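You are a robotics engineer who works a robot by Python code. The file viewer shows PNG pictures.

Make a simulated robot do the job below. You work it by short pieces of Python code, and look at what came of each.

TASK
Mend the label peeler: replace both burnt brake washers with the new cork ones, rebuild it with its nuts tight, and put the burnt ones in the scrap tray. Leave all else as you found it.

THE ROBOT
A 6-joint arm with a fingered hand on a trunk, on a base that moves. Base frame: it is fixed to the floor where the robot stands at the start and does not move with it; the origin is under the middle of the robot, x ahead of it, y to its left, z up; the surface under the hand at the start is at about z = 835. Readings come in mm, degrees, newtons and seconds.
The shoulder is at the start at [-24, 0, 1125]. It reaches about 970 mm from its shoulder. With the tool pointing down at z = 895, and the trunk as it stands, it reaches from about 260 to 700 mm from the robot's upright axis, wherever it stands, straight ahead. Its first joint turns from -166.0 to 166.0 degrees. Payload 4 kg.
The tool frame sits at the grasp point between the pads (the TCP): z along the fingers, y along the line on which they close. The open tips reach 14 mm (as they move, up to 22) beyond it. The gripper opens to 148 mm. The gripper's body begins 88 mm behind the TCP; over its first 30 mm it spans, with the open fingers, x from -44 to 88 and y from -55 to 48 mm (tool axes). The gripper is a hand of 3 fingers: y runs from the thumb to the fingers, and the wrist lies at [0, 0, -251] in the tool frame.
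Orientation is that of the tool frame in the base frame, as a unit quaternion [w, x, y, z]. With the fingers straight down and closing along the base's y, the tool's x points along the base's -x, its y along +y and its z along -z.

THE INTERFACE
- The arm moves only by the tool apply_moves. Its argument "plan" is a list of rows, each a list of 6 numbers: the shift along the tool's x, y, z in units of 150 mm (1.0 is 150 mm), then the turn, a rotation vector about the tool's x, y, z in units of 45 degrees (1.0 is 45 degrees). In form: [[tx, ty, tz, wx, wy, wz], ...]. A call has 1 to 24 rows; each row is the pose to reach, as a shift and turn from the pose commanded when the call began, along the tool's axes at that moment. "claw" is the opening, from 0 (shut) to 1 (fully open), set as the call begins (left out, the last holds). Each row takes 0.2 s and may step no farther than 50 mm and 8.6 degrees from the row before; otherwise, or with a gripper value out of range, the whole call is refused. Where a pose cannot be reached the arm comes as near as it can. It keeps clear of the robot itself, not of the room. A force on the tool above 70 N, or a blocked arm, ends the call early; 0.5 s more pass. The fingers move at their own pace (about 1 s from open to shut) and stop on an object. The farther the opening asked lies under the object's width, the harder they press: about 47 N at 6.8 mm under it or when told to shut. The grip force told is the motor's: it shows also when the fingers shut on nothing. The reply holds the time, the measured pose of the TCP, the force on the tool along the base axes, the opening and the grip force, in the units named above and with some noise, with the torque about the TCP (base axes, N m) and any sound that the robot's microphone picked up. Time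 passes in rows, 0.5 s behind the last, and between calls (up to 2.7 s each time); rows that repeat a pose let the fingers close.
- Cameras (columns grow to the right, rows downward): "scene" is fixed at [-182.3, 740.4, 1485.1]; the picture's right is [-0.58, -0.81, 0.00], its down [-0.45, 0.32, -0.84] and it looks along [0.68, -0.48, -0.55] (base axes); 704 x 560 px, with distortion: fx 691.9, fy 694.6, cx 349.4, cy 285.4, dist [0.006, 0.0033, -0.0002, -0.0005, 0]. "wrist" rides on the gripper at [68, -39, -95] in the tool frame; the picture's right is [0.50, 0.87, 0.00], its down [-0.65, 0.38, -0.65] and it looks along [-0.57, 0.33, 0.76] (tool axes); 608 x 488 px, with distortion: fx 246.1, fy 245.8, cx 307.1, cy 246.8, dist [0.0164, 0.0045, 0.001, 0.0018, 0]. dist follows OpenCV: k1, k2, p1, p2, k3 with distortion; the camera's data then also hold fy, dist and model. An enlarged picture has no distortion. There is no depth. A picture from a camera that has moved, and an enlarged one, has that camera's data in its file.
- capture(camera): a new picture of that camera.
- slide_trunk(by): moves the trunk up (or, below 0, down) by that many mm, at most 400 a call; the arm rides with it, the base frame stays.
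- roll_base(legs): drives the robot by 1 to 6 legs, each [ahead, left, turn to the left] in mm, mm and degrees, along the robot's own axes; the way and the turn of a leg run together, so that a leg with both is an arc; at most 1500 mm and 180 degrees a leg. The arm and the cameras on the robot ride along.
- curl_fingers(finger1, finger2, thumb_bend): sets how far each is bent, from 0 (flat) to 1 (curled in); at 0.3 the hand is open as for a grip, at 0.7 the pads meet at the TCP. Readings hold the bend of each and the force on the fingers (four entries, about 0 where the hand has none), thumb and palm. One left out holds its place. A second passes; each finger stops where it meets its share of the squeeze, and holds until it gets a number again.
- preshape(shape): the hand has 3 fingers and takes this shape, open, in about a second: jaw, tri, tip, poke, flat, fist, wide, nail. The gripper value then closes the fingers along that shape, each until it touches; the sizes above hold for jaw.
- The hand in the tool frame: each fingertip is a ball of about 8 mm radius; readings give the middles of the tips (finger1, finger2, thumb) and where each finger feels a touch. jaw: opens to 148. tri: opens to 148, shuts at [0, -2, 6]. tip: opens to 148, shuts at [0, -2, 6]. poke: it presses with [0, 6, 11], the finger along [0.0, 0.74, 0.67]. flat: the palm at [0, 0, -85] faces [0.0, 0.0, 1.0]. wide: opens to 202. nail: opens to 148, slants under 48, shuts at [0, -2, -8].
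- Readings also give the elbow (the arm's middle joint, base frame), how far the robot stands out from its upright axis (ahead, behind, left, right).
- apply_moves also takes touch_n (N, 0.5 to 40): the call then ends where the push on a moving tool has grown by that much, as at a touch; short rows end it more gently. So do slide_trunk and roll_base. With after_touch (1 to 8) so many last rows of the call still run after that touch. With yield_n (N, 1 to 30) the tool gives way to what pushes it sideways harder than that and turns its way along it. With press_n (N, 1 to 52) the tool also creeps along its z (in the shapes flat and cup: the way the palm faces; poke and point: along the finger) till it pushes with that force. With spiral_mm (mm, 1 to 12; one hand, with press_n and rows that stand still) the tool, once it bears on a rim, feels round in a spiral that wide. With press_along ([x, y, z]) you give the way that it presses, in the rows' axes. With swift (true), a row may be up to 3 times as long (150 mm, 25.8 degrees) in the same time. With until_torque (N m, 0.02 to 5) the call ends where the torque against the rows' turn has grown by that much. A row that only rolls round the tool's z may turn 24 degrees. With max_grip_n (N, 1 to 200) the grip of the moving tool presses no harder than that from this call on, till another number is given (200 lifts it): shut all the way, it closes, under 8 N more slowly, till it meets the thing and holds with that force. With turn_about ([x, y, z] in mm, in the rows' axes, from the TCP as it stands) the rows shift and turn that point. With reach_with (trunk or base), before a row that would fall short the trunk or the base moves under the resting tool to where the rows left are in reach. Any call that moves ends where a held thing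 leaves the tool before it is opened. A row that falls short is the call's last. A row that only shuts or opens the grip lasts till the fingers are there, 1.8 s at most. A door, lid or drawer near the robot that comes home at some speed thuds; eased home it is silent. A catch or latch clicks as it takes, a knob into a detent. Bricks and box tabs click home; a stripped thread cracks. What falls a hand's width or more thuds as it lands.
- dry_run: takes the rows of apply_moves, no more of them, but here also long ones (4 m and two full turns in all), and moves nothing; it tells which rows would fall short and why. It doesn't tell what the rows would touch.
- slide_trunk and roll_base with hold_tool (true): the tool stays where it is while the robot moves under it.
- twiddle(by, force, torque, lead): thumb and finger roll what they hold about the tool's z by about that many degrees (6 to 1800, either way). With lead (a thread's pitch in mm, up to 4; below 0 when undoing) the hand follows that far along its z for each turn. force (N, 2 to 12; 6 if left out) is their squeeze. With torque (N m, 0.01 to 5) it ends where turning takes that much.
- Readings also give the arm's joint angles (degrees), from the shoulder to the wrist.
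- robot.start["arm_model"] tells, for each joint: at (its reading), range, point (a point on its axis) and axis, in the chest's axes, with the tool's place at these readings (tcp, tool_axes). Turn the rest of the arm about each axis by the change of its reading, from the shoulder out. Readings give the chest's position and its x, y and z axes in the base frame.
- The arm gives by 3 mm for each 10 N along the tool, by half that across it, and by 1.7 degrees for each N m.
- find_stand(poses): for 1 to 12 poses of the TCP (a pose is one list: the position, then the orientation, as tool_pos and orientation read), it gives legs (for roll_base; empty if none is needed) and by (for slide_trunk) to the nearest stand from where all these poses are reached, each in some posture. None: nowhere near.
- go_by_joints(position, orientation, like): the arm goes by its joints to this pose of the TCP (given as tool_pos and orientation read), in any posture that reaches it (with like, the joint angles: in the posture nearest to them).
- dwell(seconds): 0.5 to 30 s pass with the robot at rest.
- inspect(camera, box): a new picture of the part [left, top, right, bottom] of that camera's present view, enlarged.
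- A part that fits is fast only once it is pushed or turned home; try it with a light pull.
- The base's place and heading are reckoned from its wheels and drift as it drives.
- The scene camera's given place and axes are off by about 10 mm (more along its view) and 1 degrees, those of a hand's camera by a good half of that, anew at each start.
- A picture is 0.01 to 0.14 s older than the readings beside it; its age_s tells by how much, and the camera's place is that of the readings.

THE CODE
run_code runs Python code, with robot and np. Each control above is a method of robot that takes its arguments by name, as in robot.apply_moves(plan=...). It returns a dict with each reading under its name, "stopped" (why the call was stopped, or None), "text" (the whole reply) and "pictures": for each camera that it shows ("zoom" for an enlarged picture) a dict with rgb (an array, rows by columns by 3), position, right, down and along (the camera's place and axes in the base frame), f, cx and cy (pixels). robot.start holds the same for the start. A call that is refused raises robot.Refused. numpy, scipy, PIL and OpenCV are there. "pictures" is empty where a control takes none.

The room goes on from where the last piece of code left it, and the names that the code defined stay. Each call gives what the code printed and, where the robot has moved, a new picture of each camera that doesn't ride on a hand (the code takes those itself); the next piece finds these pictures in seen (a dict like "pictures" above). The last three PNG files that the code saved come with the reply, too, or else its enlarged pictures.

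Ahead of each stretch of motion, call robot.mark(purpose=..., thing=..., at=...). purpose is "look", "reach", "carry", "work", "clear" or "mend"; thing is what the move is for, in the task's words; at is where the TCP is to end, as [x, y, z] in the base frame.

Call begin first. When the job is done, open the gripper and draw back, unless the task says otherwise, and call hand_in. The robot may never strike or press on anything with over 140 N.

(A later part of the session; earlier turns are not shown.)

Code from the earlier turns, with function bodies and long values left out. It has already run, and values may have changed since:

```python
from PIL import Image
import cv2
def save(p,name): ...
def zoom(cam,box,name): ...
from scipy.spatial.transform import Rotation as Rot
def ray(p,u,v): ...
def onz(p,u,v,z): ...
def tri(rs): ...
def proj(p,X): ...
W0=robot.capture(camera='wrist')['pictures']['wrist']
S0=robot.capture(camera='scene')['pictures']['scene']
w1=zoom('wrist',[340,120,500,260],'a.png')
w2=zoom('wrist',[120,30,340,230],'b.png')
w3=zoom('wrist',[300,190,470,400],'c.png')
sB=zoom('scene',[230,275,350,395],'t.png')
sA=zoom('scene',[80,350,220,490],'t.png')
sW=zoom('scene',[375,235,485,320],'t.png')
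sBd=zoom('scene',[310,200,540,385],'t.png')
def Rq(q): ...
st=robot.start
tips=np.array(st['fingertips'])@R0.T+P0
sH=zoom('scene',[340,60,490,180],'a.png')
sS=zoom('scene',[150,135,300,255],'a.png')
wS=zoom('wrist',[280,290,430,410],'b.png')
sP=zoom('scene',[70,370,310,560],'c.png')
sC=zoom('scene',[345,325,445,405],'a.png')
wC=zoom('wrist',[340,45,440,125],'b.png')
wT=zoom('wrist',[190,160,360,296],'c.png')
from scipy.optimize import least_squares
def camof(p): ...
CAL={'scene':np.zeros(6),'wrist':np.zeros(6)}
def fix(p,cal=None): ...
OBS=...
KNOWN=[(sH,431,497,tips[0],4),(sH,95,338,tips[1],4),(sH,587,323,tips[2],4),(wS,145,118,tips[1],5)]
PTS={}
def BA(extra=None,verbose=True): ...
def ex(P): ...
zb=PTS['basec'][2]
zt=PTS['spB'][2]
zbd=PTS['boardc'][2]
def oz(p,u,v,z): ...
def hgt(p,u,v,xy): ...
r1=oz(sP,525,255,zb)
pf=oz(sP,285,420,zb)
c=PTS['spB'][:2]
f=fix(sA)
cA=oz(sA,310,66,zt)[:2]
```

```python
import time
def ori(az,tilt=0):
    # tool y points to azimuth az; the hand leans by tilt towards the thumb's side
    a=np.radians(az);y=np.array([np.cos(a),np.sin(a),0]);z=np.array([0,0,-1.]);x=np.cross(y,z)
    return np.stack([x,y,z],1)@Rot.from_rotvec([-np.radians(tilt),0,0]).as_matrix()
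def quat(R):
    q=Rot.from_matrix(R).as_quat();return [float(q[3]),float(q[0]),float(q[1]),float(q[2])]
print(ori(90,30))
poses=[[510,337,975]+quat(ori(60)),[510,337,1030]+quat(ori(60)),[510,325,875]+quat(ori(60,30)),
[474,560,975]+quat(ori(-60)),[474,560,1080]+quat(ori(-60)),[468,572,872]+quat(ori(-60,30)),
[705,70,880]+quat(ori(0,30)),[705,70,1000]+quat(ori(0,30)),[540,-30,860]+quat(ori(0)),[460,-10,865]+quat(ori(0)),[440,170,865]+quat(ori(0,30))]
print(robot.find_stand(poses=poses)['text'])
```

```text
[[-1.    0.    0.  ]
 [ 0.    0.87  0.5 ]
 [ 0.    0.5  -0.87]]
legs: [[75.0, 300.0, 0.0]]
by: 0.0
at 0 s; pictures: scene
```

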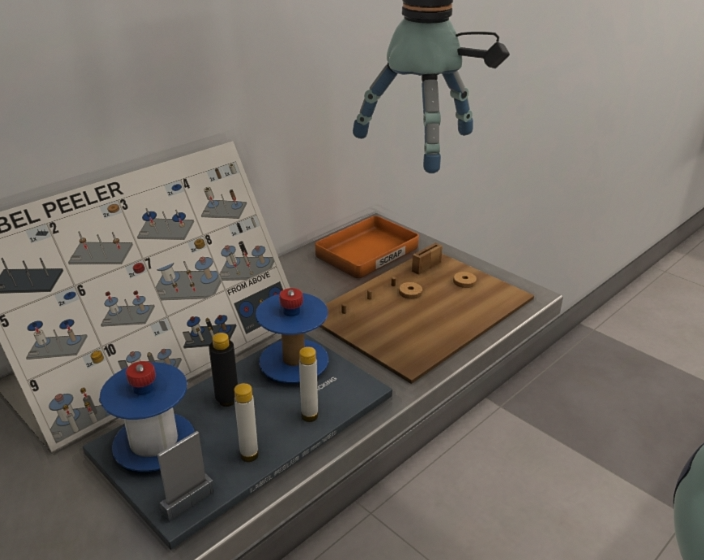

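```python
AM=robot.start['arm_model']
Jat=np.array(AM['at']);Jp=np.array(AM['point']);Ja=np.array(AM['axis']);Jr=np.array(AM['range']);IDX=[0,1,3,4,5,6]
def fk(q,chest_p,chest_R):
    p=np.array(AM['tcp']);R=np.array(AM['tool_axes']).T
    for i in IDX[::-1]:
        Q=Rot.from_rotvec(Ja[i]/np.linalg.norm(Ja[i])*np.radians(q[i]-Jat[i])).as_matrix()
        p=Jp[i]+Q@(p-Jp[i]);R=Q@R
    return chest_p+chest_R@p,chest_R@R
CP=np.array(st['chest position']);CR=np.array(st['chest axes']).T
print(fk(Jat,CP,CR))
def ik(p,R,cp,cR,q0=None):
    q0=Jat.copy() if q0 is None else np.array(q0,float)
    def f(x):
        q=q0.copy();q[IDX]=x;a,B=fk(q,cp,cR);return np.r_[a-p,300*Rot.from_matrix(B@R.T).as_rotvec()]
    s=least_squares(f,np.clip(q0[IDX],Jr[IDX,0]+1,Jr[IDX,1]-1),bounds=(Jr[IDX,0],Jr[IDX,1]));q=q0.copy();q[IDX]=s.x
    return q,np.linalg.norm(s.fun)
for b in [(0,240),(20,270),(0,300)]:
    print(b)
    for P in poses:
        R=Rq(P[3:]);az=np.degrees(np.arctan2(R[1,1],R[0,1]));q0=Jat.copy();q0[6]=-70+90-az
        q,e=ik(np.array(P[:3]),R,CP+[b[0],b[1],0],CR,q0);print('  ',P[:3],round(az),np.round(q),round(e,1))
```

```text
(array([ 473.4 ,  155.  , 1167.03]), array([[-1.,  0.,  0.],
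       [ 0.,  1.,  0.],
       [-0.,  0., -1.]]))
(0, 240)
   [510, 337, 975] 60 [-11.  28.   0.  92.  -2.  52. -48.] 0.0
   [510, 337, 1030] 60 [-11.  24.   0.  89.  -2.  59. -49.] 0.0
   [510, 325, 875] 60 [   3.   34.    0.  110.   66.   30. -122.] 0.0
   [474, 560, 975] -60 [-34.  36.   0.  80.  -5.  58.  96.] 0.0
   [474, 560, 1080] -60 [-34.  30.   0.  72.  -5.  72.  96.] 0.0
   [468, 572, 872] -60 [-46.  52.   0.  75. -39.  63. 129.] 0.0
   [705, 70, 880] 0 [ 16.  51.   0.  71.  25.  23. -36.] 0.0
   [705, 70, 1000] 0 [ 16.  41.   0.  69.  18.  34. -28.] 0.0
   [540, -30, 860] 0 [ 26.  50.   0.  72.   4.  51. -28.] 0.0
   [460, -10, 865] 0 [ 27.  39.   0.  94.   5.  40. -31.] 0.0
   [440, 170, 865] 0 [ 12.  27.   0. 134. -21. -20.  11.] 0.0
(20, 270)
   [510, 337, 975] 60 [ -8.  25.   0.  98.  -1.  49. -52.] 0.0
   [510, 337, 1030] 60 [ -8.  21.   0.  95.  -1.  57. -52.] 0.0
   [510, 325, 875] 60 [   7.   33.    0.  114.   67.   31. -127.] 0.0
   [474, 560, 975] -60 [-32.  31.   0.  88.  -5.  54.  95.] 0.0
   [474, 560, 1080] -60 [-33.  25.   0.  81.  -4.  68.  94.] 0.0
   [468, 572, 872] -60 [-45.  48.   0.  85. -41.  58. 132.] 0.0
   [705, 70, 880] 0 [ 19.  50.   0.  75.  31.  23. -44.] 0.0
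   [705, 70, 1000] 0 [ 19.  40.   0.  73.  21.  34. -34.] 0.0
   [540, -30, 860] 0 [ 29.  50.   0.  73.   5.  50. -32.] 0.0
   [460, -10, 865] 0 [ 31.  39.   0.  95.   6.  39. -36.] 0.0
   [440, 170, 865] 0 [ 17.  26.   0. 137. -29. -22.  14.] 0.0
(0, 300)
   [510, 337, 975] 60 [ -4.  27.   0.  94.  -1.  51. -56.] 0.0
   [510, 337, 1030] 60 [ -4.  23.   0.  91.  -1.  58. -56.] 0.0
   [510, 325, 875] 60 [  10.   35.    0.  109.   62.   34. -124.] 0.0
   [474, 560, 975] -60 [-28.  31.   0.  88.  -4.  54.  91.] 0.0
   [474, 560, 1080] -60 [-29.  25.   0.  80.  -4.  68.  90.] 0.0
   [468, 572, 872] -60 [-41.  47.   0.  87. -43.  56. 131.] 0.0
   [705, 70, 880] 0 [ 21.  54.   0.  65.  28.  28. -42.] 0.0
   [705, 70, 1000] 0 [ 21.  45.   0.  63.  21.  39. -34.] 0.0
   [540, -30, 860] 0 [ 30.  55.   0.  63.   5.  56. -33.] 0.0
   [460, -10, 865] 0 [ 33.  43.   0.  87.   6.  44. -37.] 0.0
   [440, 170, 865] 0 [ 21.  28.   0. 131. -40. -20.  22.] 0.0
at 0 s; pictures: none, as the robot has not moved
```

```python
robot.mark(purpose='reach',thing='nut of the backing reel',at=[441,486,1166])
r=robot.roll_base(legs=[[15,262,8.6]]);print(r['text'])
LAST=r
W1=robot.capture(camera='wrist')['pictures']['wrist'];save(W1,'a.png');print(W1['position'])
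```

```text
clock: 2.7
tool_pos: [442.5, 490.7, 1167.2]
orientation: [0.0, -0.073, 0.997, -0.001]
contact_force: [0.0, 0.4, -0.1]
torque: [-0.04, 0.03, 0.03]
finger_gap: 147.7
finger_force: 0.0
shape: jaw
bend: [0.3, 0.3, 0.3]
finger forces: [0.1, 0.0, 0.0, 0.0, 0.0, 0.0]
fingertips: [[71.2, 41.2, 6.4], [-70.3, 41.4, 6.5], [0.2, -81.8, 5.8]]
joint angles: [-18.8, 15.0, 0.0, 80.6, -2.5, 77.1, -70.8]
elbow: [135.5, 329.7, 1455.1]
trunk travel left (down, up): [-275.0, 42.0]
robot x, y, heading: [-1.7, 267.5, 8.3]
stands out: [558.0, 278.0, 333.0, 260.0]
chest position: [-56.3, 261.1, 1129.6]
chest axes: [[0.9805, 0.1451, -0.1325], [-0.1466, 0.9892, -0.0012], [0.1309, 0.0206, 0.9912]]
[ 383.5  443.  1262. ]
at 3 s; pictures: scene, a.png
```

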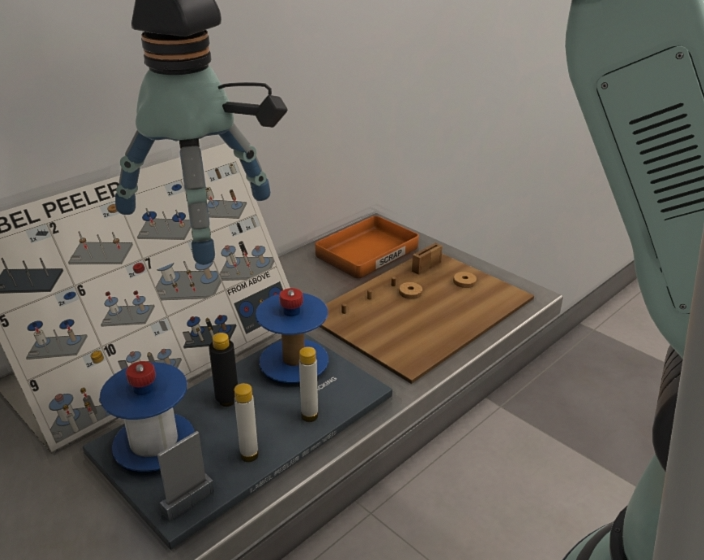

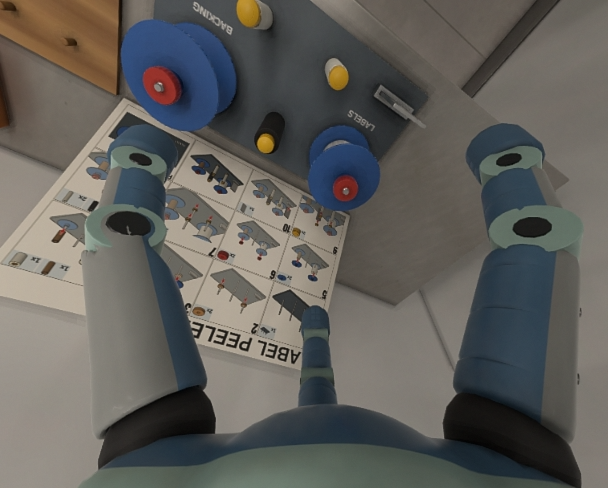

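```python
w1B=zoom('wrist',[110,10,250,135],'a.png')
w1A=zoom('wrist',[285,110,405,220],'b.png')
sH1=zoom('scene',[105,140,285,280],'c.png')
tips1=np.array(r['fingertips'])@Rq(r['orientation']).T+np.array(r['tool_pos'])
print(proj(fix(sH1),tips1))
```

```text
[[347.16 470.67]
 [ 49.71 277.94]
 [579.22 220.66]]
at 3 s; pictures: a.png, b.png, c.png
```

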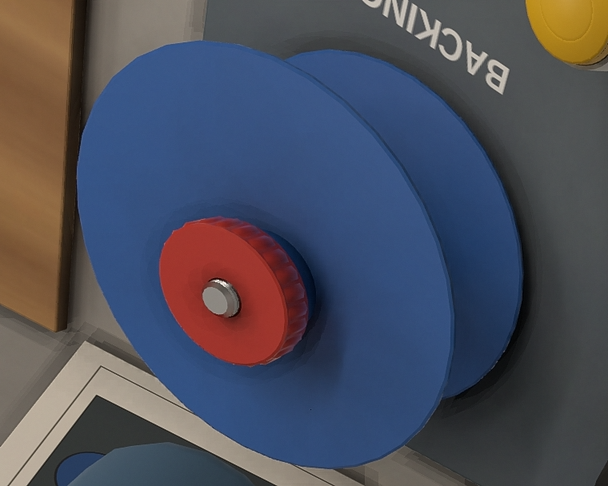

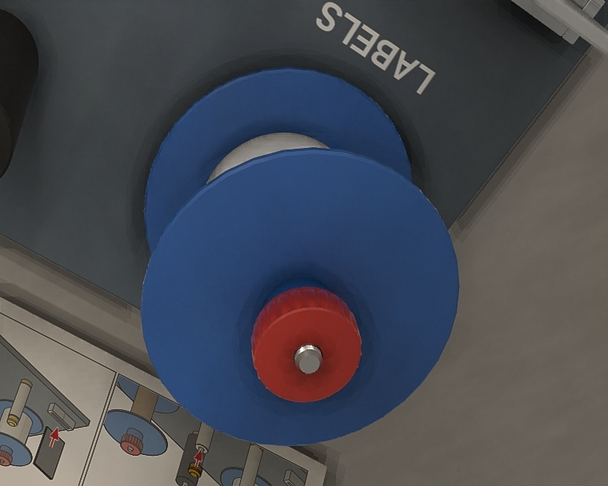

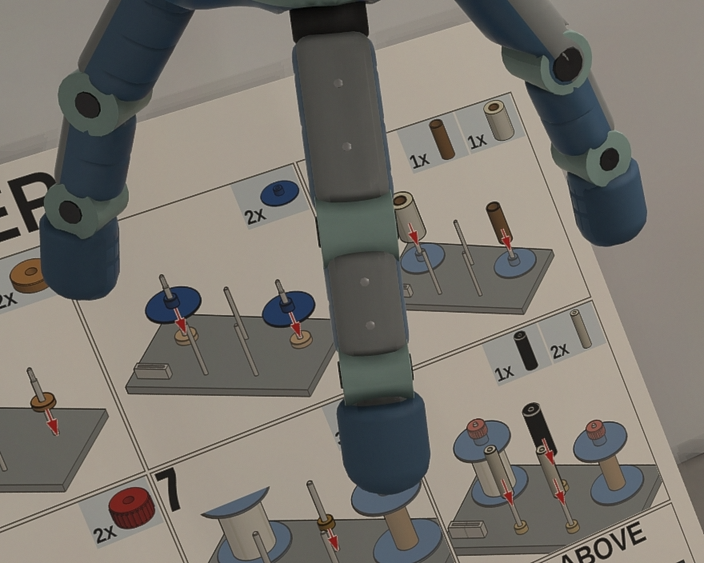

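```python
w1C=zoom('wrist',[220,0,440,176],'a.png')
w1D=zoom('wrist',[0,0,140,112],'b.png')
w1E=zoom('wrist',[0,200,140,312],'c.png')
```

```text
at 3 s; pictures: a.png, b.png, c.png
```

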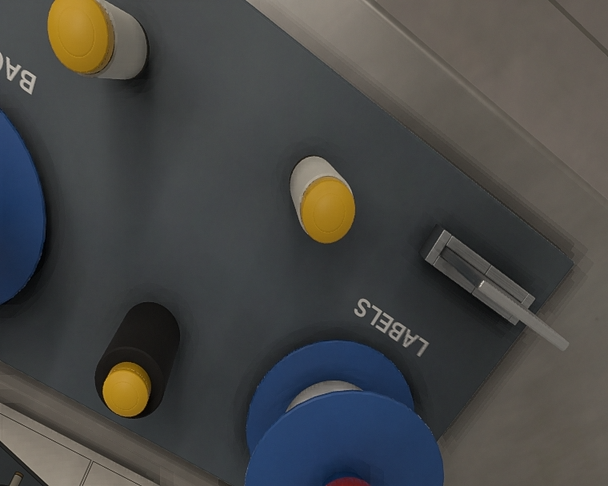

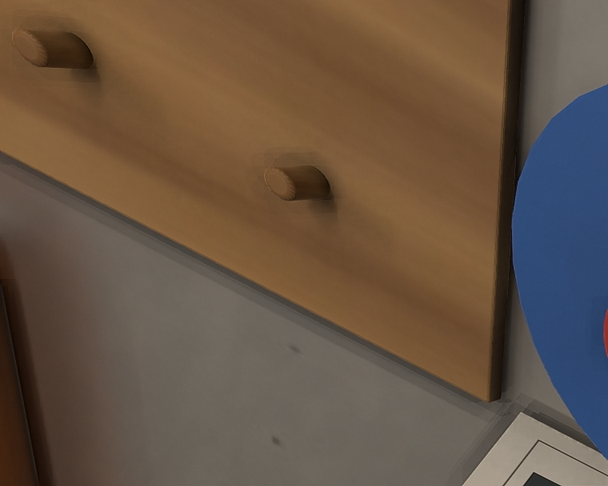

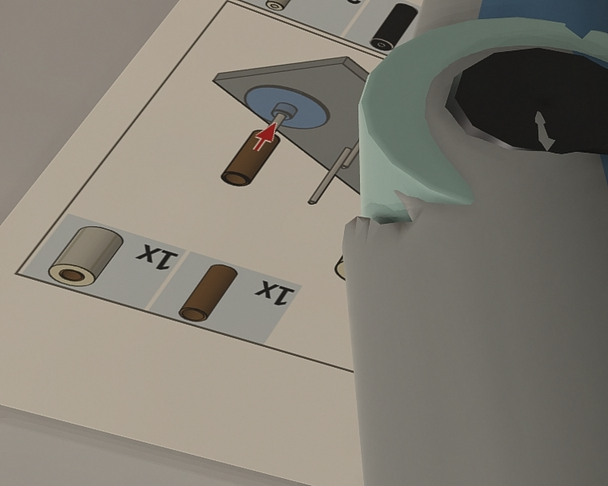

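```python
for p in (W0,w1,w2,w3,wS,wC,wT): p['old']=True
CAL['old']=np.zeros(3)
def oldT(c):
    return Rot.from_rotvec([0,0,np.radians(c[2])]).as_matrix(),np.array([c[0],c[1],0])
def fix(p,cal=None):
    if p.get('fixed'): return p
    cal=cal or CAL;c=cal[camof(p)]
    M=np.stack([p['right'],p['down'],p['along']],1).astype(float)
    U,_,Vt=np.linalg.svd(M);M=U@Vt
    M2=M@Rot.from_rotvec(np.radians(c[:3])).as_matrix();pos=np.array(p['position'])+M@c[3:]
    if p.get('old'):
        Q,t=oldT(cal['old']);M2=Q@M2;pos=Q@pos+t
    q=dict(p);q['position']=pos;q['right'],q['down'],q['along']=M2.T;q['fixed']=True
    return q
KNOWN=[(sH,431,497,tips[0],4,1),(sH,95,338,tips[1],4,1),(sH,587,323,tips[2],4,1),(wS,145,118,tips[1],5,1),
(sH1,386,453,tips1[0],4,0),(sH1,79,266,tips1[1],4,0),(sH1,610,213,tips1[2],4,0)]
def BA(extra=None,verbose=True):
    names=list(OBS);N=15
    x0=np.concatenate([CAL['scene'],CAL['wrist'],CAL['old']]+[PTS[n] if n in PTS else tri([ray(fix(o[0]),o[1],o[2]) for o in OBS[n]])[0] for n in names])
    def res(x,det=False):
        cal={'scene':x[:6],'wrist':x[6:12],'old':x[12:15]};P={n:x[N+3*i:N+3+3*i] for i,n in enumerate(names)}
        r=[x[:3]/0.8,x[3:6]/np.array([8,8,14]),x[6:9]/0.5,x[9:12]/4,x[12:15]/np.array([8,8,1])];cache={};D={}
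        def F(p):
            if id(p) not in cache: cache[id(p)]=fix(p,cal)
            return cache[id(p)]
        for n in names:
            for o in OBS[n]:
                p=F(o[0]);dist=np.dot(P[n]-p['position'],p['along'])
                e=(proj(p,P[n])[0]-o[1:3]);s=np.hypot(o[3] if len(o)>3 else 1.2,p['f']/dist*0.3)
                r.append(e/s);D.setdefault(n,[]).append(np.round(e*dist/p['f'],1))
        for k in KNOWN:
            X=k[3]
            if k[5]: Q,t=oldT(cal['old']);X=Q@X+t
            p=F(k[0]);e=proj(p,X)[0]-k[1:3];r.append(e/k[4]);D.setdefault('known',[]).append(np.round(e*np.dot(X-p['position'],p['along'])/p['f'],1))
        if extra: r.append(np.array(extra(P)))
        return D if det else np.concatenate(r)
    s=least_squares(res,x0,loss='soft_l1',f_scale=2)
    CAL['scene']=s.x[:6];CAL['wrist']=s.x[6:12];CAL['old']=s.x[12:15]
    C=np.linalg.inv(s.jac.T@s.jac);sd=np.sqrt(np.diag(C))
    D=res(s.x,True)
    for i,n in enumerate(names):
        PTS[n]=s.x[N+3*i:N+3+3*i]
        if verbose is True or (verbose and n in verbose): print(n,PTS[n],'sd',sd[N+3*i:N+3+3*i],[list(map(float,e)) for e in D[n]])
    print('known',[list(map(float,e)) for e in D['known']]);print(CAL,sd[:N],s.cost)
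OBS['spB'].append((w1B,216,299))
OBS['spA']=[(sA,310,66),(w1A,308,361)]
OBS['peg2'].append((w1D,27,48,3));OBS['peg3'].append((w1D,279,183,3))
OBS['sh1'].append((w1E,16,274));OBS['sh4'].append((w1E,228,1,3))
OBS['boardf']=[(wT,457,151),(w1D,489,401)]
OBS['sheetf']=[(wT,471,154),(w1D,522,412),(w1B,85,342)]
OBS['sheetg']=[(wT,484,171),(w1D,539,441),(w1B,100,366)]
OBS['basenl']=[(sP,294,507,2),(w1C,573,264,2)]
OBS['plateL']=[(sP,259,251,2),(w1C,567,346,2)]
OBS['plateR']=[(sP,374,185,2),(w1C,482,285,2)]
def ex(P): return [(P['wash1'][2]-P['wash2'][2])/.3,(P['peg1'][2]-P['peg3'][2])/.3,(P['peg2'][2]-P['peg3'][2])/.3,(P['wash1'][2]-P['boardc'][2]-8)/1.5,
 (P['spA'][2]-P['spB'][2])/.3,(P['boardc'][2]-P['boardf'][2])/.5,(P['basec'][2]-P['basenl'][2])/.5]
BA(ex)
```

```text
spB [510.35 344.16 978.48] sd [1.86 1.43 1.69] [[0.1, 0.5], [-0.1, 1.0], [-0.1, -0.1]]
wash1 [569.61  75.98 854.76] sd [3.3  3.29 2.7 ] [[-0.1, 0.1], [-0.2, -0.1]]
wash2 [541.81 -23.35 854.77] sd [3.6  3.99 2.71] [[-0.1, 0.0], [-0.1, -0.2]]
peg1 [603.89  85.12 860.21] sd [3.33 3.3  2.63] [[0.2, 0.3], [-0.1, 0.4]]
peg2 [594.95 143.31 860.21] sd [3.02 2.87 2.61] [[0.7, 0.0], [-0.1, 0.4], [-0.2, 0.3], [0.9, -0.4]]
peg3 [585.83 201.77 860.18] sd [2.79 2.48 2.61] [[0.7, -0.3], [0.2, 1.2], [0.1, -0.0], [0.4, -0.2]]
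boardc [394.66 221.36 845.54] sd [2.51 2.37 2.56] [[-0.2, -0.1], [0.0, -0.2]]
basec [388.61 261.47 853.18] sd [2.39 2.12 2.5 ] [[0.2, 0.2], [-0.0, 0.2]]
sheetc [ 760.7   287.71 1098.8 ] sd [3.16 2.23 1.58] [[-0.1, -0.2], [0.0, -0.2]]
sh1 [ 745.15  293.99 1072.11] sd [3.06 2.16 1.62] [[-0.1, 0.2], [0.1, -0.3], [-0.2, 0.2]]
sh2 [ 728.7   391.55 1072.91] sd [2.77 1.71 1.62] [[0.0, 0.1], [-0.0, 0.1]]
sh3 [686.91 384.79 999.02] sd [2.6  1.64 1.91] [[0.0, 0.0], [-0.0, 0.1]]
sh4 [702.51 287.4  998.35] sd [2.88 2.11 1.93] [[-0.3, -0.4], [0.0, -0.6], [-0.0, -0.2]]
sh5 [ 722.91  355.08 1050.33] sd [2.81 1.84 1.7 ] [[-0.0, -0.0], [0.0, -0.0]]
spA [475.97 567.96 978.44] sd [1.35 0.87 1.68] [[0.1, -0.1], [0.1, 0.1]]
boardf [616.15 256.29 845.53] sd [2.9  2.16 2.59] [[-0.0, 0.2], [0.0, -0.1]]
sheetf [614.69 264.63 842.73] sd [2.81 2.16 2.89] [[0.1, -0.3], [-0.2, 0.3], [0.1, -0.2]]
sheetg [616.45 273.98 849.56] sd [2.78 2.1  2.86] [[0.3, -0.6], [-0.3, 0.0], [0.1, 0.3]]
basenl [334.74 610.23 853.04] sd [1.99 1.48 2.54] [[-0.6, -0.5], [0.3, -1.0]]
plateL [366.58 595.9  947.25] sd [1.6  1.24 2.08] [[0.1, 0.0], [0.0, 0.1]]
plateR [374.1  548.69 946.7 ] sd [1.58 1.1  2.1 ] [[-0.4, -0.1], [-0.1, -0.4]]
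known [[-0.9, -0.3], [0.2, -0.5], [-0.6, -0.7], [-0.0, -0.4], [-0.1, 0.8], [1.2, -0.1], [0.1, -0.5]]
{'scene': array([  0.9 ,   0.68,  -0.21, -11.67,  -5.56,  15.14]), 'wrist': array([ 0.29, -0.62, -0.44, -4.8 ,  1.25, -2.83]), 'old': array([ 1.52,  9.84, -0.13])} [0.2  0.27 0.21 3.55 2.71 5.19 0.25 0.23 0.25 1.2  1.07 1.18 1.86 2.65 0.13] 17.90761609367392
at 3 s; pictures: none, as the robot has not moved
```

```python
from scipy.spatial.transform import Slerp
def pose(r=None):
    r=r or LAST;return np.array(r['tool_pos']),Rq(r['orientation'])
def brief(r):
    p,R=pose(r)
    print('t',r['clock'],'pos',p,'az %.1f'%np.degrees(np.arctan2(R[1,1],R[0,1])),'z',np.round(R[:,2],3),'F',r['contact_force'],'T',r['torque'],'gap',r['finger_gap'],'grip',r['finger_force'],'stop',r['stopped'])
    print('   tips',r['fingertips'],'bend',r['bend'],'ff',r['finger forces'],'q',r['joint angles'])
    known=('clock','tool_pos','orientation','contact_force','torque','finger_gap','finger_force','shape','bend','finger forces','fingertips','joint angles','elbow','trunk travel','robot x','stands out','chest')
    for l in r['text'].split('\n'):
        if not l.startswith(known): print('   >>',l)
def call(fn,show=True,**k):
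    global LAST
    r=getattr(robot,fn)(**k);LAST=r
    if show: brief(r)
    return r
def path(vias,v=45,w=7.5,blend=30,start=None,vend=None,acc=14):
    p0,R0=start or pose();P=[p0]+[np.array(a[0],float) for a in vias];Rs=[R0]
    for a in vias: Rs.append(Rs[-1] if a[1] is None else a[1])
    L=[max(np.linalg.norm(P[i+1]-P[i]),1e-6) for i in range(len(P)-1)]
    sl=Slerp(np.arange(len(P)),Rot.from_matrix(np.array(Rs)))
    def lin(u):
        i=min(int(u),len(L)-1);return P[i]+(P[i+1]-P[i])*(u-i)
    us=np.linspace(0,len(L),300*len(L)+1);pts=np.array([lin(u) for u in us])
    for i in range(1,len(P)-1):
        b=vias[i-1][2] if len(vias[i-1])>2 else blend
        a0=min(b/L[i-1],.5);a1=min(b/L[i],.5)
        if b<=0: continue
        A=lin(i-a0);B=lin(i+a1)
        for k,u in enumerate(us):
            if i-a0<u<i+a1:
                t=0.5*(u-i+a0)/a0 if u<i else 0.5+0.5*(u-i)/a1
                pts[k]=(1-t)**2*A+2*t*(1-t)*P[i]+t*t*B
    rs=sl(us);dp=np.linalg.norm(np.diff(pts,axis=0),axis=1);da=np.degrees((rs[:-1].inv()*rs[1:]).magnitude())
    ds=np.maximum(np.maximum(dp,da*v/w),1e-9);s=np.r_[0,np.cumsum(ds)]
    vm=np.full(len(us),float(v))
    for i,a in enumerate(vias):
        if len(a)>3: vm[(us>=i)&(us<=i+1)]=a[3]
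    vm[0]=min(vm[0],4);vm[-1]=min(vm[-1],vend or 3)
    for k in range(1,len(vm)): vm[k]=min(vm[k],np.sqrt(vm[k-1]**2+2*acc*ds[k-1]))
    for k in range(len(vm)-2,-1,-1): vm[k]=min(vm[k],np.sqrt(vm[k+1]**2+2*acc*ds[k]))
    t=np.r_[0,np.cumsum(ds/(0.5*(vm[1:]+vm[:-1])))];n=max(1,int(np.ceil(t[-1])))
    uu=np.interp(np.linspace(0,t[-1],n+1)[1:],t,us)
    return [(np.array([np.interp(u,us,pts[:,j]) for j in range(3)]),sl(u).as_matrix()) for u in uu]
def rows(ps,start=None):
    p0,R0=start or pose()
    return [[float(x) for x in np.r_[R0.T@(p-p0)/150,np.degrees(Rot.from_matrix(R0.T@R).as_rotvec())/45]] for p,R in ps]
def go(vias,v=45,w=7.5,blend=30,hold=0,dry=False,acc=14,**k):
    ps=path(vias,v,w,blend,acc=acc);ps+= [ps[-1]]*hold
    if dry:
        print(len(ps),robot.dry_run(plan=rows(ps)[-24:] if len(ps)<=24 else rows(ps[::2]+[ps[-1]]))['text']);return
    assert len(ps)<=24,len(ps)
    return call('apply_moves',plan=rows(ps),**k)
def claw(mm): return float(np.clip(mm/148,0,1))
r=robot.capture(camera='wrist');print(r.keys())
B=PTS['spB'].copy();RB=ori(60)
go([([B[0],B[1],1035],RB)],dry=True)
robot.mark(purpose='reach',thing='nut of the backing reel',at=[float(B[0]),float(B[1]),1035])
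call('preshape',shape='tip')
go([([B[0],B[1],1035],RB)],claw=claw(56))
W2=robot.capture(camera='wrist')['pictures']['wrist'];save(W2,'a.png')
```

```text
dict_keys(['stopped', 'text', 'taken', 'pictures'])
8 every row is in reach
fingertips at the last pose, as now bent (base frame): [[470.0, 415.0, 1029.0], [593.0, 344.0, 1029.0], [470.0, 273.0, 1029.0]]
t 3.6 pos [ 443.4  490.  1167.3] az 98.4 z [ 0. -0. -1.] F [0.1, -0.5, -0.6] T [0.0, 0.04, -0.01] gap 147.7 grip 0.1 stop None
   tips [[71.2, 41.2, 6.4], [-70.3, 41.4, 6.5], [0.2, -81.8, 5.8]] bend [0.3, 0.3, 0.3] ff [0.1, 0.1, 0.0, 0.0, 0.0, 0.0] q [-18.8, 15.0, 0.0, 80.6, -2.5, 77.1, -70.8]
t 5.8 pos [ 510.2  343.2 1034.5] az 60.1 z [-0.  0. -1.] F [-0.3, 0.8, -0.2] T [0.02, -0.03, 0.01] gap 43.9 grip 0.1 stop None
   tips [[14.3, 8.1, -0.7], [-14.3, 7.7, 0.2], [-0.2, -24.6, 1.8]] bend [0.68, 0.68, 0.58] ff [0.0, 0.1, 0.0, 0.1, 0.0, 0.0] q [0.0, 23.6, 0.0, 89.0, 0.2, 59.9, -51.8]
   >> joints allow a turn about the tool's z of: [220.0, -120.0]
at 6 s; pictures: scene, a.png
```

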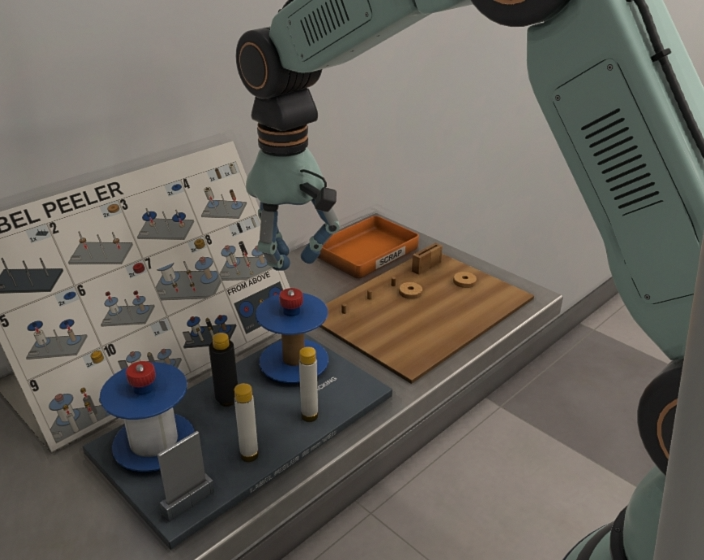

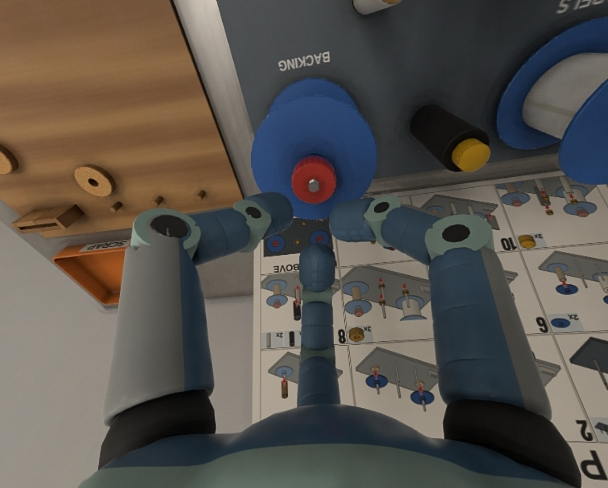

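```python
w2B=zoom('wrist',[245,100,385,230],'a.png')
sH2=zoom('scene',[225,175,375,315],'b.png')
w2D=zoom('wrist',[0,120,240,312],'c.png')
p,R=pose();tips2=np.array(LAST['fingertips'])@R.T+p
print(proj(fix(sH2),tips2),proj(fix(w2B),PTS['spB']),proj(fix(W2),tips2))
print(LAST['text'])
```

```text
[[288.01 342.82]
 [287.14 301.11]
 [389.11 322.62]] [[314.09 324.04]] [[348.03 225.39]
 [316.44 260.57]
 [274.39 215.52]]
clock: 5.8
tool_pos: [510.2, 343.2, 1034.5]
orientation: [-0.001, 0.258, 0.966, 0.001]
contact_force: [-0.3, 0.8, -0.2]
torque: [0.02, -0.03, 0.01]
finger_gap: 43.9
finger_force: 0.1
shape: tip
bend: [0.68, 0.68, 0.58]
finger forces: [0.0, 0.1, 0.0, 0.1, 0.0, 0.0]
fingertips: [[14.3, 8.1, -0.7], [-14.3, 7.7, 0.2], [-0.2, -24.6, 1.8]]
joint angles: [0.0, 23.6, 0.0, 89.0, 0.2, 59.9, -51.8]
elbow: [198.4, 295.3, 1427.8]
joints allow a turn about the tool's z of: [220.0, -120.0]
trunk travel left (down, up): [-275.0, 42.0]
robot x, y, heading: [-1.7, 267.1, 8.3]
stands out: [584.0, 278.0, 331.0, 260.0]
chest position: [-56.7, 258.8, 1130.5]
chest axes: [[0.9806, 0.145, -0.1322], [-0.1463, 0.9892, 0.0], [0.1308, 0.0194, 0.9912]]
at 6 s; pictures: a.png, b.png, c.png
```

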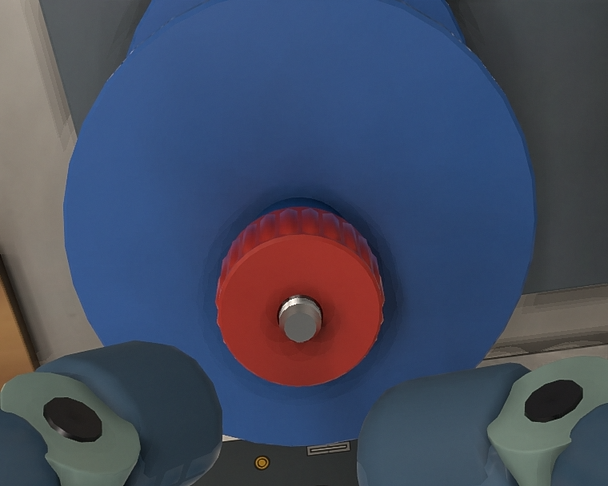

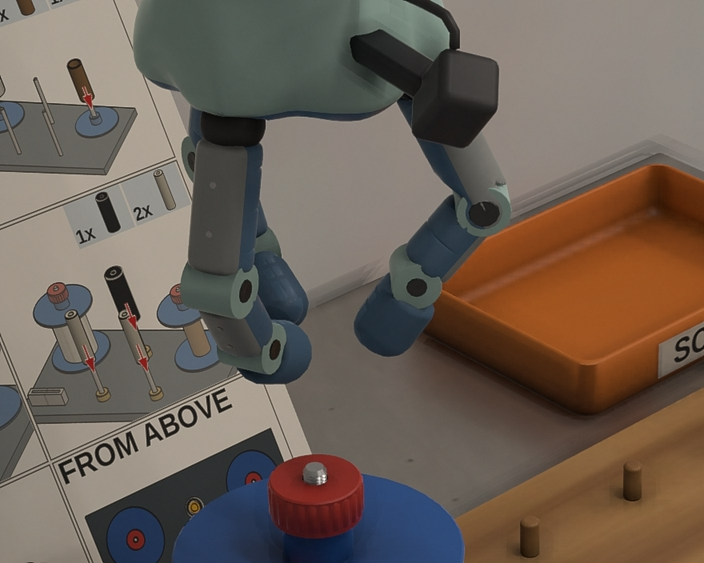

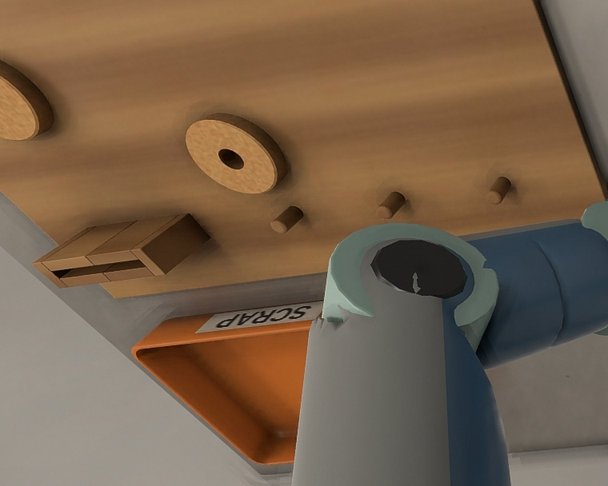

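```python
OBS['spB'].append((w2B,300,322))
OBS['wash1'].append((w2D,231,159))
OBS['peg1'].append((w2D,279,226,2));OBS['peg2'].append((w2D,385,210,2));OBS['peg3'].append((w2D,494,196,2))
w2E=zoom('wrist',[240,270,440,430],'a.png')
KNOWN+=[(sH2,385,324,tips2[2],4,0)]
BA(ex,['spB','spA','wash1','wash2','boardc','basec','peg1','peg2','peg3'])
for n in ['sh1','sh2','sh3','sh4','sh5','sheetc']: print(n,proj(fix(w2E),PTS[n]))
```

```text
spB [510.59 342.26 976.54] sd [0.95 0.78 1.27] [[0.3, 0.6], [-0.1, 0.9], [-0.3, -0.3], [0.3, 0.1]]
wash1 [570.04  71.2  851.47] sd [1.48 1.88 2.01] [[-0.1, 0.1], [-0.2, -0.0], [-0.1, 0.0]]
wash2 [541.69 -29.19 851.48] sd [1.79 2.3  2.02] [[-0.1, 0.0], [-0.1, -0.1]]
peg1 [604.78  80.35 856.98] sd [1.68 1.88 1.99] [[0.1, 0.3], [-0.1, 0.5], [-0.2, -0.1]]
peg2 [595.71 139.18 857.  ] sd [1.49 1.58 1.98] [[0.7, 0.1], [-0.0, 0.3], [-0.2, 0.3], [1.3, -0.3], [-0.7, 0.5]]
peg3 [586.74 198.23 856.97] sd [1.35 1.36 1.98] [[0.7, -0.3], [0.1, 1.2], [0.0, -0.0], [0.6, -0.1], [-0.2, -0.1]]
boardc [393.59 218.54 842.25] sd [0.8  1.37 1.8 ] [[-0.2, -0.1], [0.0, -0.2]]
basec [387.6  259.06 849.94] sd [0.79 1.21 1.72] [[0.2, 0.1], [-0.0, 0.2]]
spA [476.38 568.64 976.55] sd [1.03 0.79 1.29] [[0.1, 0.1], [-0.0, 0.1]]
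known [[-0.9, -0.6], [0.9, -0.3], [-1.4, -0.6], [-0.2, -0.7], [-0.1, 0.4], [1.7, 0.2], [-0.8, -0.3], [-0.3, -0.9]]
{'scene': array([  0.9 ,   0.8 ,  -0.13, -11.62,  -4.62,   7.53]), 'wrist': array([ 0.26, -0.78, -0.38, -4.07,  1.06, -4.28]), 'old': array([ 1.08,  6.39, -0.15])} [0.16 0.17 0.18 2.81 2.41 3.33 0.18 0.21 0.13 0.99 0.96 0.81 1.31 1.89 0.12] 20.813881022065228
sh1 [[ 66.64 523.54]]
sh2 [[366.92 517.76]]
sh3 [[332.69 230.06]]
sh4 [[ 65.3 246.6]]
sh5 [[250.32 428.28]]
sheetc [[ 40.51 638.9 ]]
at 6 s; pictures: a.png
```

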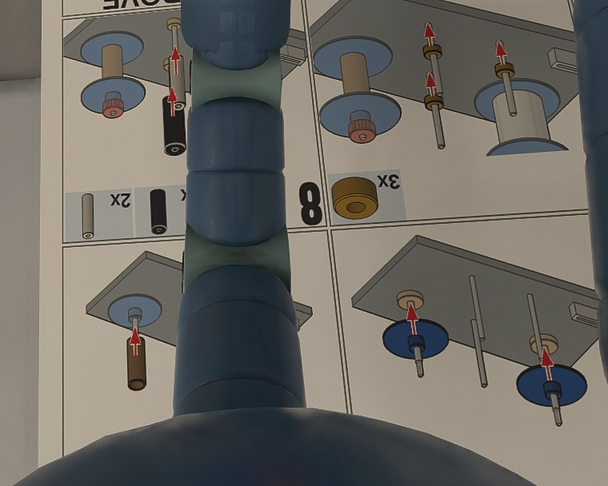

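```python
OBS['sh3'].append((w2E,329,228));OBS['sh4'].append((w2E,62,245))
BA(ex,['spB','spA','wash1','wash2','boardc','basec'])
def circ(c,z,r,n=120):
    a=np.linspace(0,2*np.pi,n);return np.stack([c[0]+r*np.cos(a),c[1]+r*np.sin(a),np.full(n,z)],1)
def overlay(p,curves,name,sc=2,col=(0,255,0)):
    im=cv2.resize(p['rgb'],None,fx=sc,fy=sc,interpolation=cv2.INTER_CUBIC);f=fix(p)
    for c in curves:
        uv=(proj(f,c)+.5)*sc-.5
        for u,v in uv:
            if 0<=u<im.shape[1] and 0<=v<im.shape[0]: cv2.circle(im,(int(round(u)),int(round(v))),1 if len(uv)>5 else 4,col,-1)
    Image.fromarray(im).save(name)
B=PTS['spB'].copy();zt=B[2];zb=PTS['basec'][2]
cs=[circ(B,zt,3,20),circ(B,zt-4,15.5,60),circ(B,zt-18,15.5,60),circ(B,zt-32,12,40),circ(B,zt-32,50),circ(B,zb+11,50),circ(B,zb+11,16,60)]
overlay(sB,cs,'a.png');overlay(w2B,cs,'b.png');overlay(w1B,cs,'c.png')
```

```text
spB [510.97 341.86 975.82] sd [0.9  0.72 1.11] [[0.1, 0.5], [0.2, 1.0], [-0.1, -0.2], [-0.0, 0.1]]
wash1 [570.74  69.46 850.07] sd [1.36 1.52 1.62] [[-0.1, 0.1], [-0.2, 0.1], [-0.2, -0.0]]
wash2 [542.21 -31.35 850.08] sd [1.68 1.8  1.64] [[-0.1, 0.1], [-0.1, -0.1]]
boardc [393.54 217.48 840.9 ] sd [0.8  1.13 1.49] [[-0.2, -0.1], [-0.0, -0.2]]
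basec [387.54 258.17 848.67] sd [0.77 1.02 1.45] [[0.2, 0.1], [-0.0, 0.2]]
spA [476.58 568.95 975.84] sd [1.03 0.74 1.12] [[0.1, 0.1], [-0.0, 0.1]]
known [[-0.9, -0.8], [1.3, -0.3], [-1.4, -0.6], [-0.1, -0.9], [0.0, 0.3], [2.1, 0.2], [-1.0, -0.2], [-0.6, -1.1]]
{'scene': array([  0.89,   0.81,  -0.14, -11.38,  -4.5 ,   4.96]), 'wrist': array([ 0.28, -0.77, -0.39, -4.16,  1.24, -4.68]), 'old': array([ 1.1 ,  5.53, -0.2 ])} [0.14 0.17 0.17 2.63 2.23 2.63 0.17 0.19 0.13 0.86 0.92 0.79 1.25 1.63 0.12] 22.892177146757106
at 6 s; pictures: a.png, b.png, c.png
```

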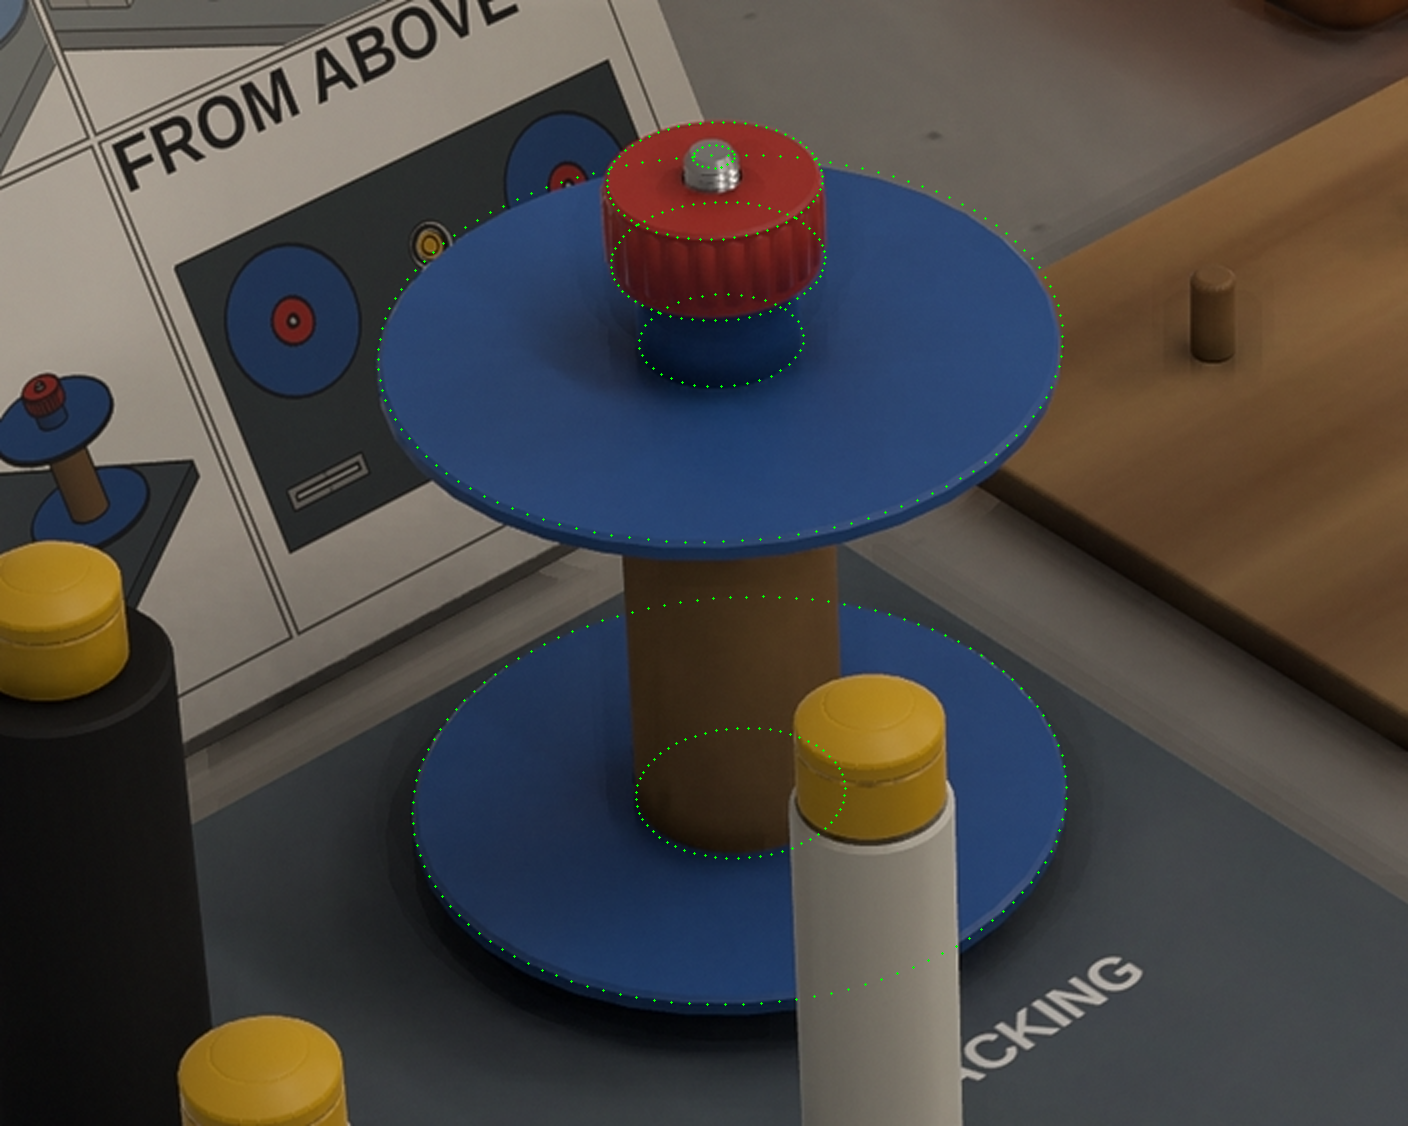

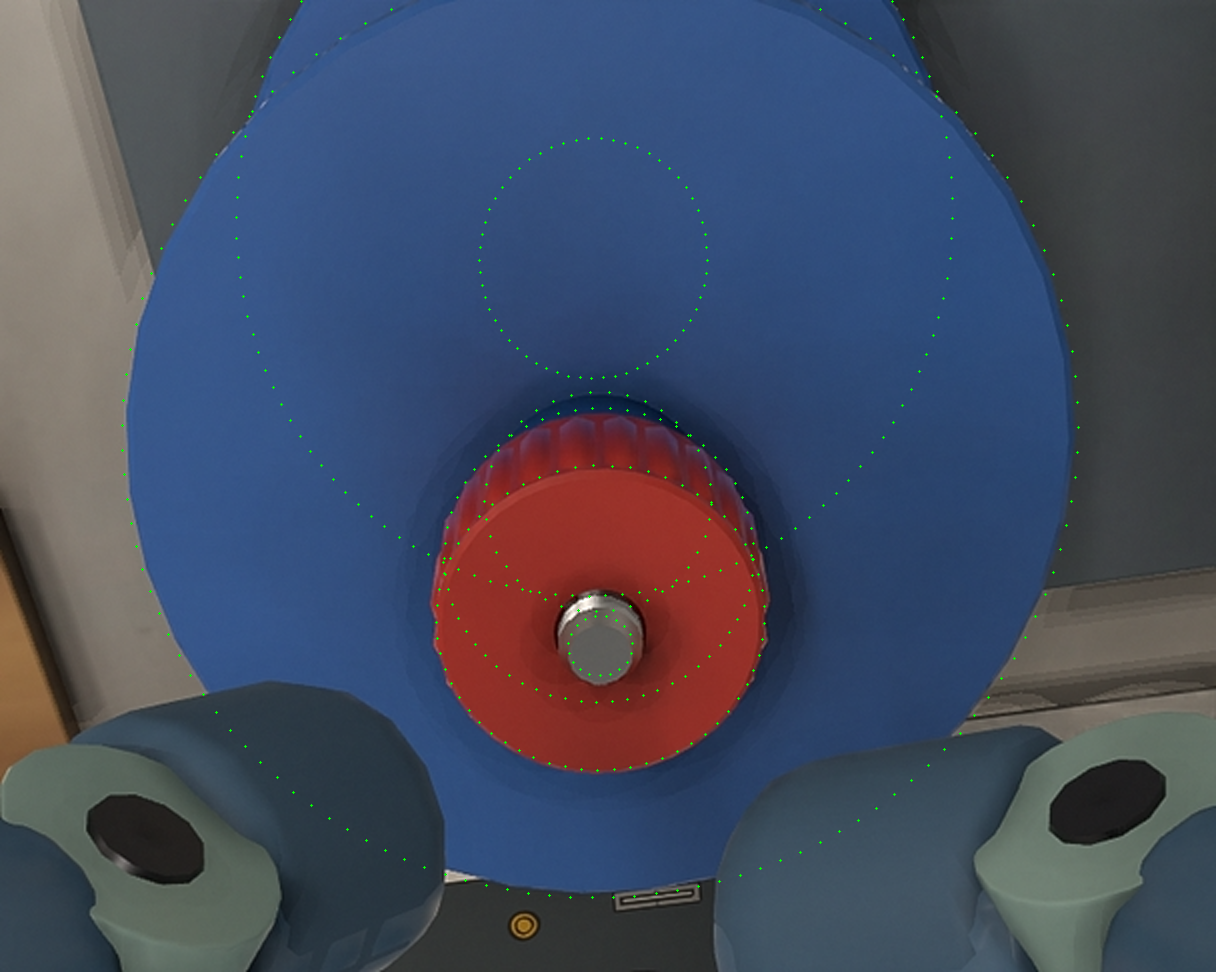

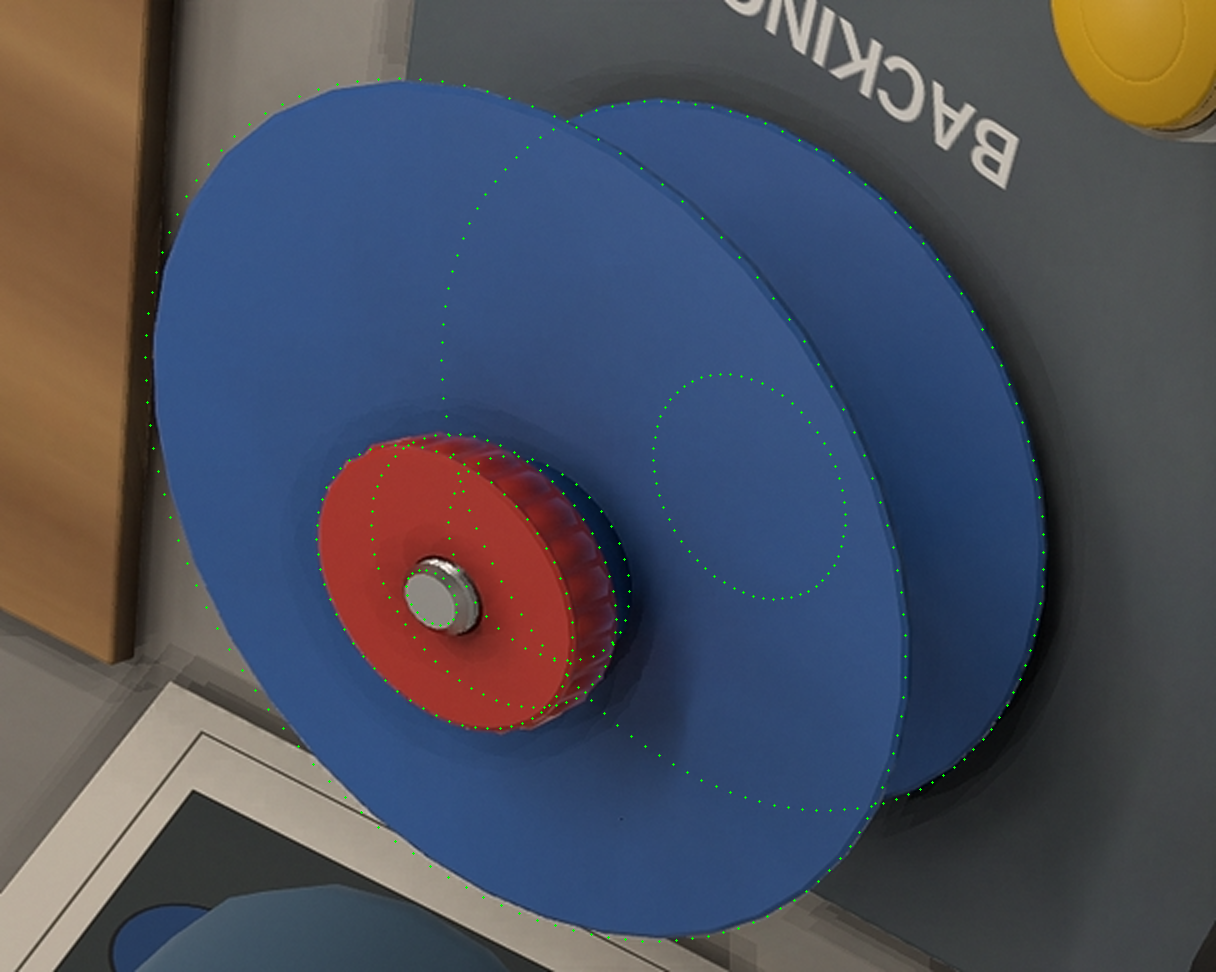

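```python
robot.mark(purpose='reach',thing='nut of the backing reel',at=[float(B[0]),float(B[1]),967])
go([([B[0],B[1],996],RB)],claw=0.55,v=20)
W3=robot.capture(camera='wrist')['pictures']['wrist'];save(W3,'a.png')
w3B=zoom('wrist',[245,140,385,270],'b.png');print(proj(fix(w3B),PTS['spB']))
```

```text
t 7.0 pos [510.9 342.  996.4] az 60.1 z [-0.  0. -1.] F [0.1, -0.4, 0.1] T [0.04, -0.02, -0.03] gap 81.0 grip 0.0 stop None
   tips [[42.1, 23.4, 6.0], [-42.4, 24.0, 6.6], [-0.2, -50.0, 6.5]] bend [0.48, 0.48, 0.48] ff [0.0, 0.0, 0.0, 0.0, 0.0, 0.0] q [0.2, 26.3, 0.0, 91.3, 0.2, 54.8, -52.0]
   >> joints allow a turn about the tool's z of: [220.0, -120.0]
[[310.21 294.81]]
at 7 s; pictures: scene, a.png, b.png
```

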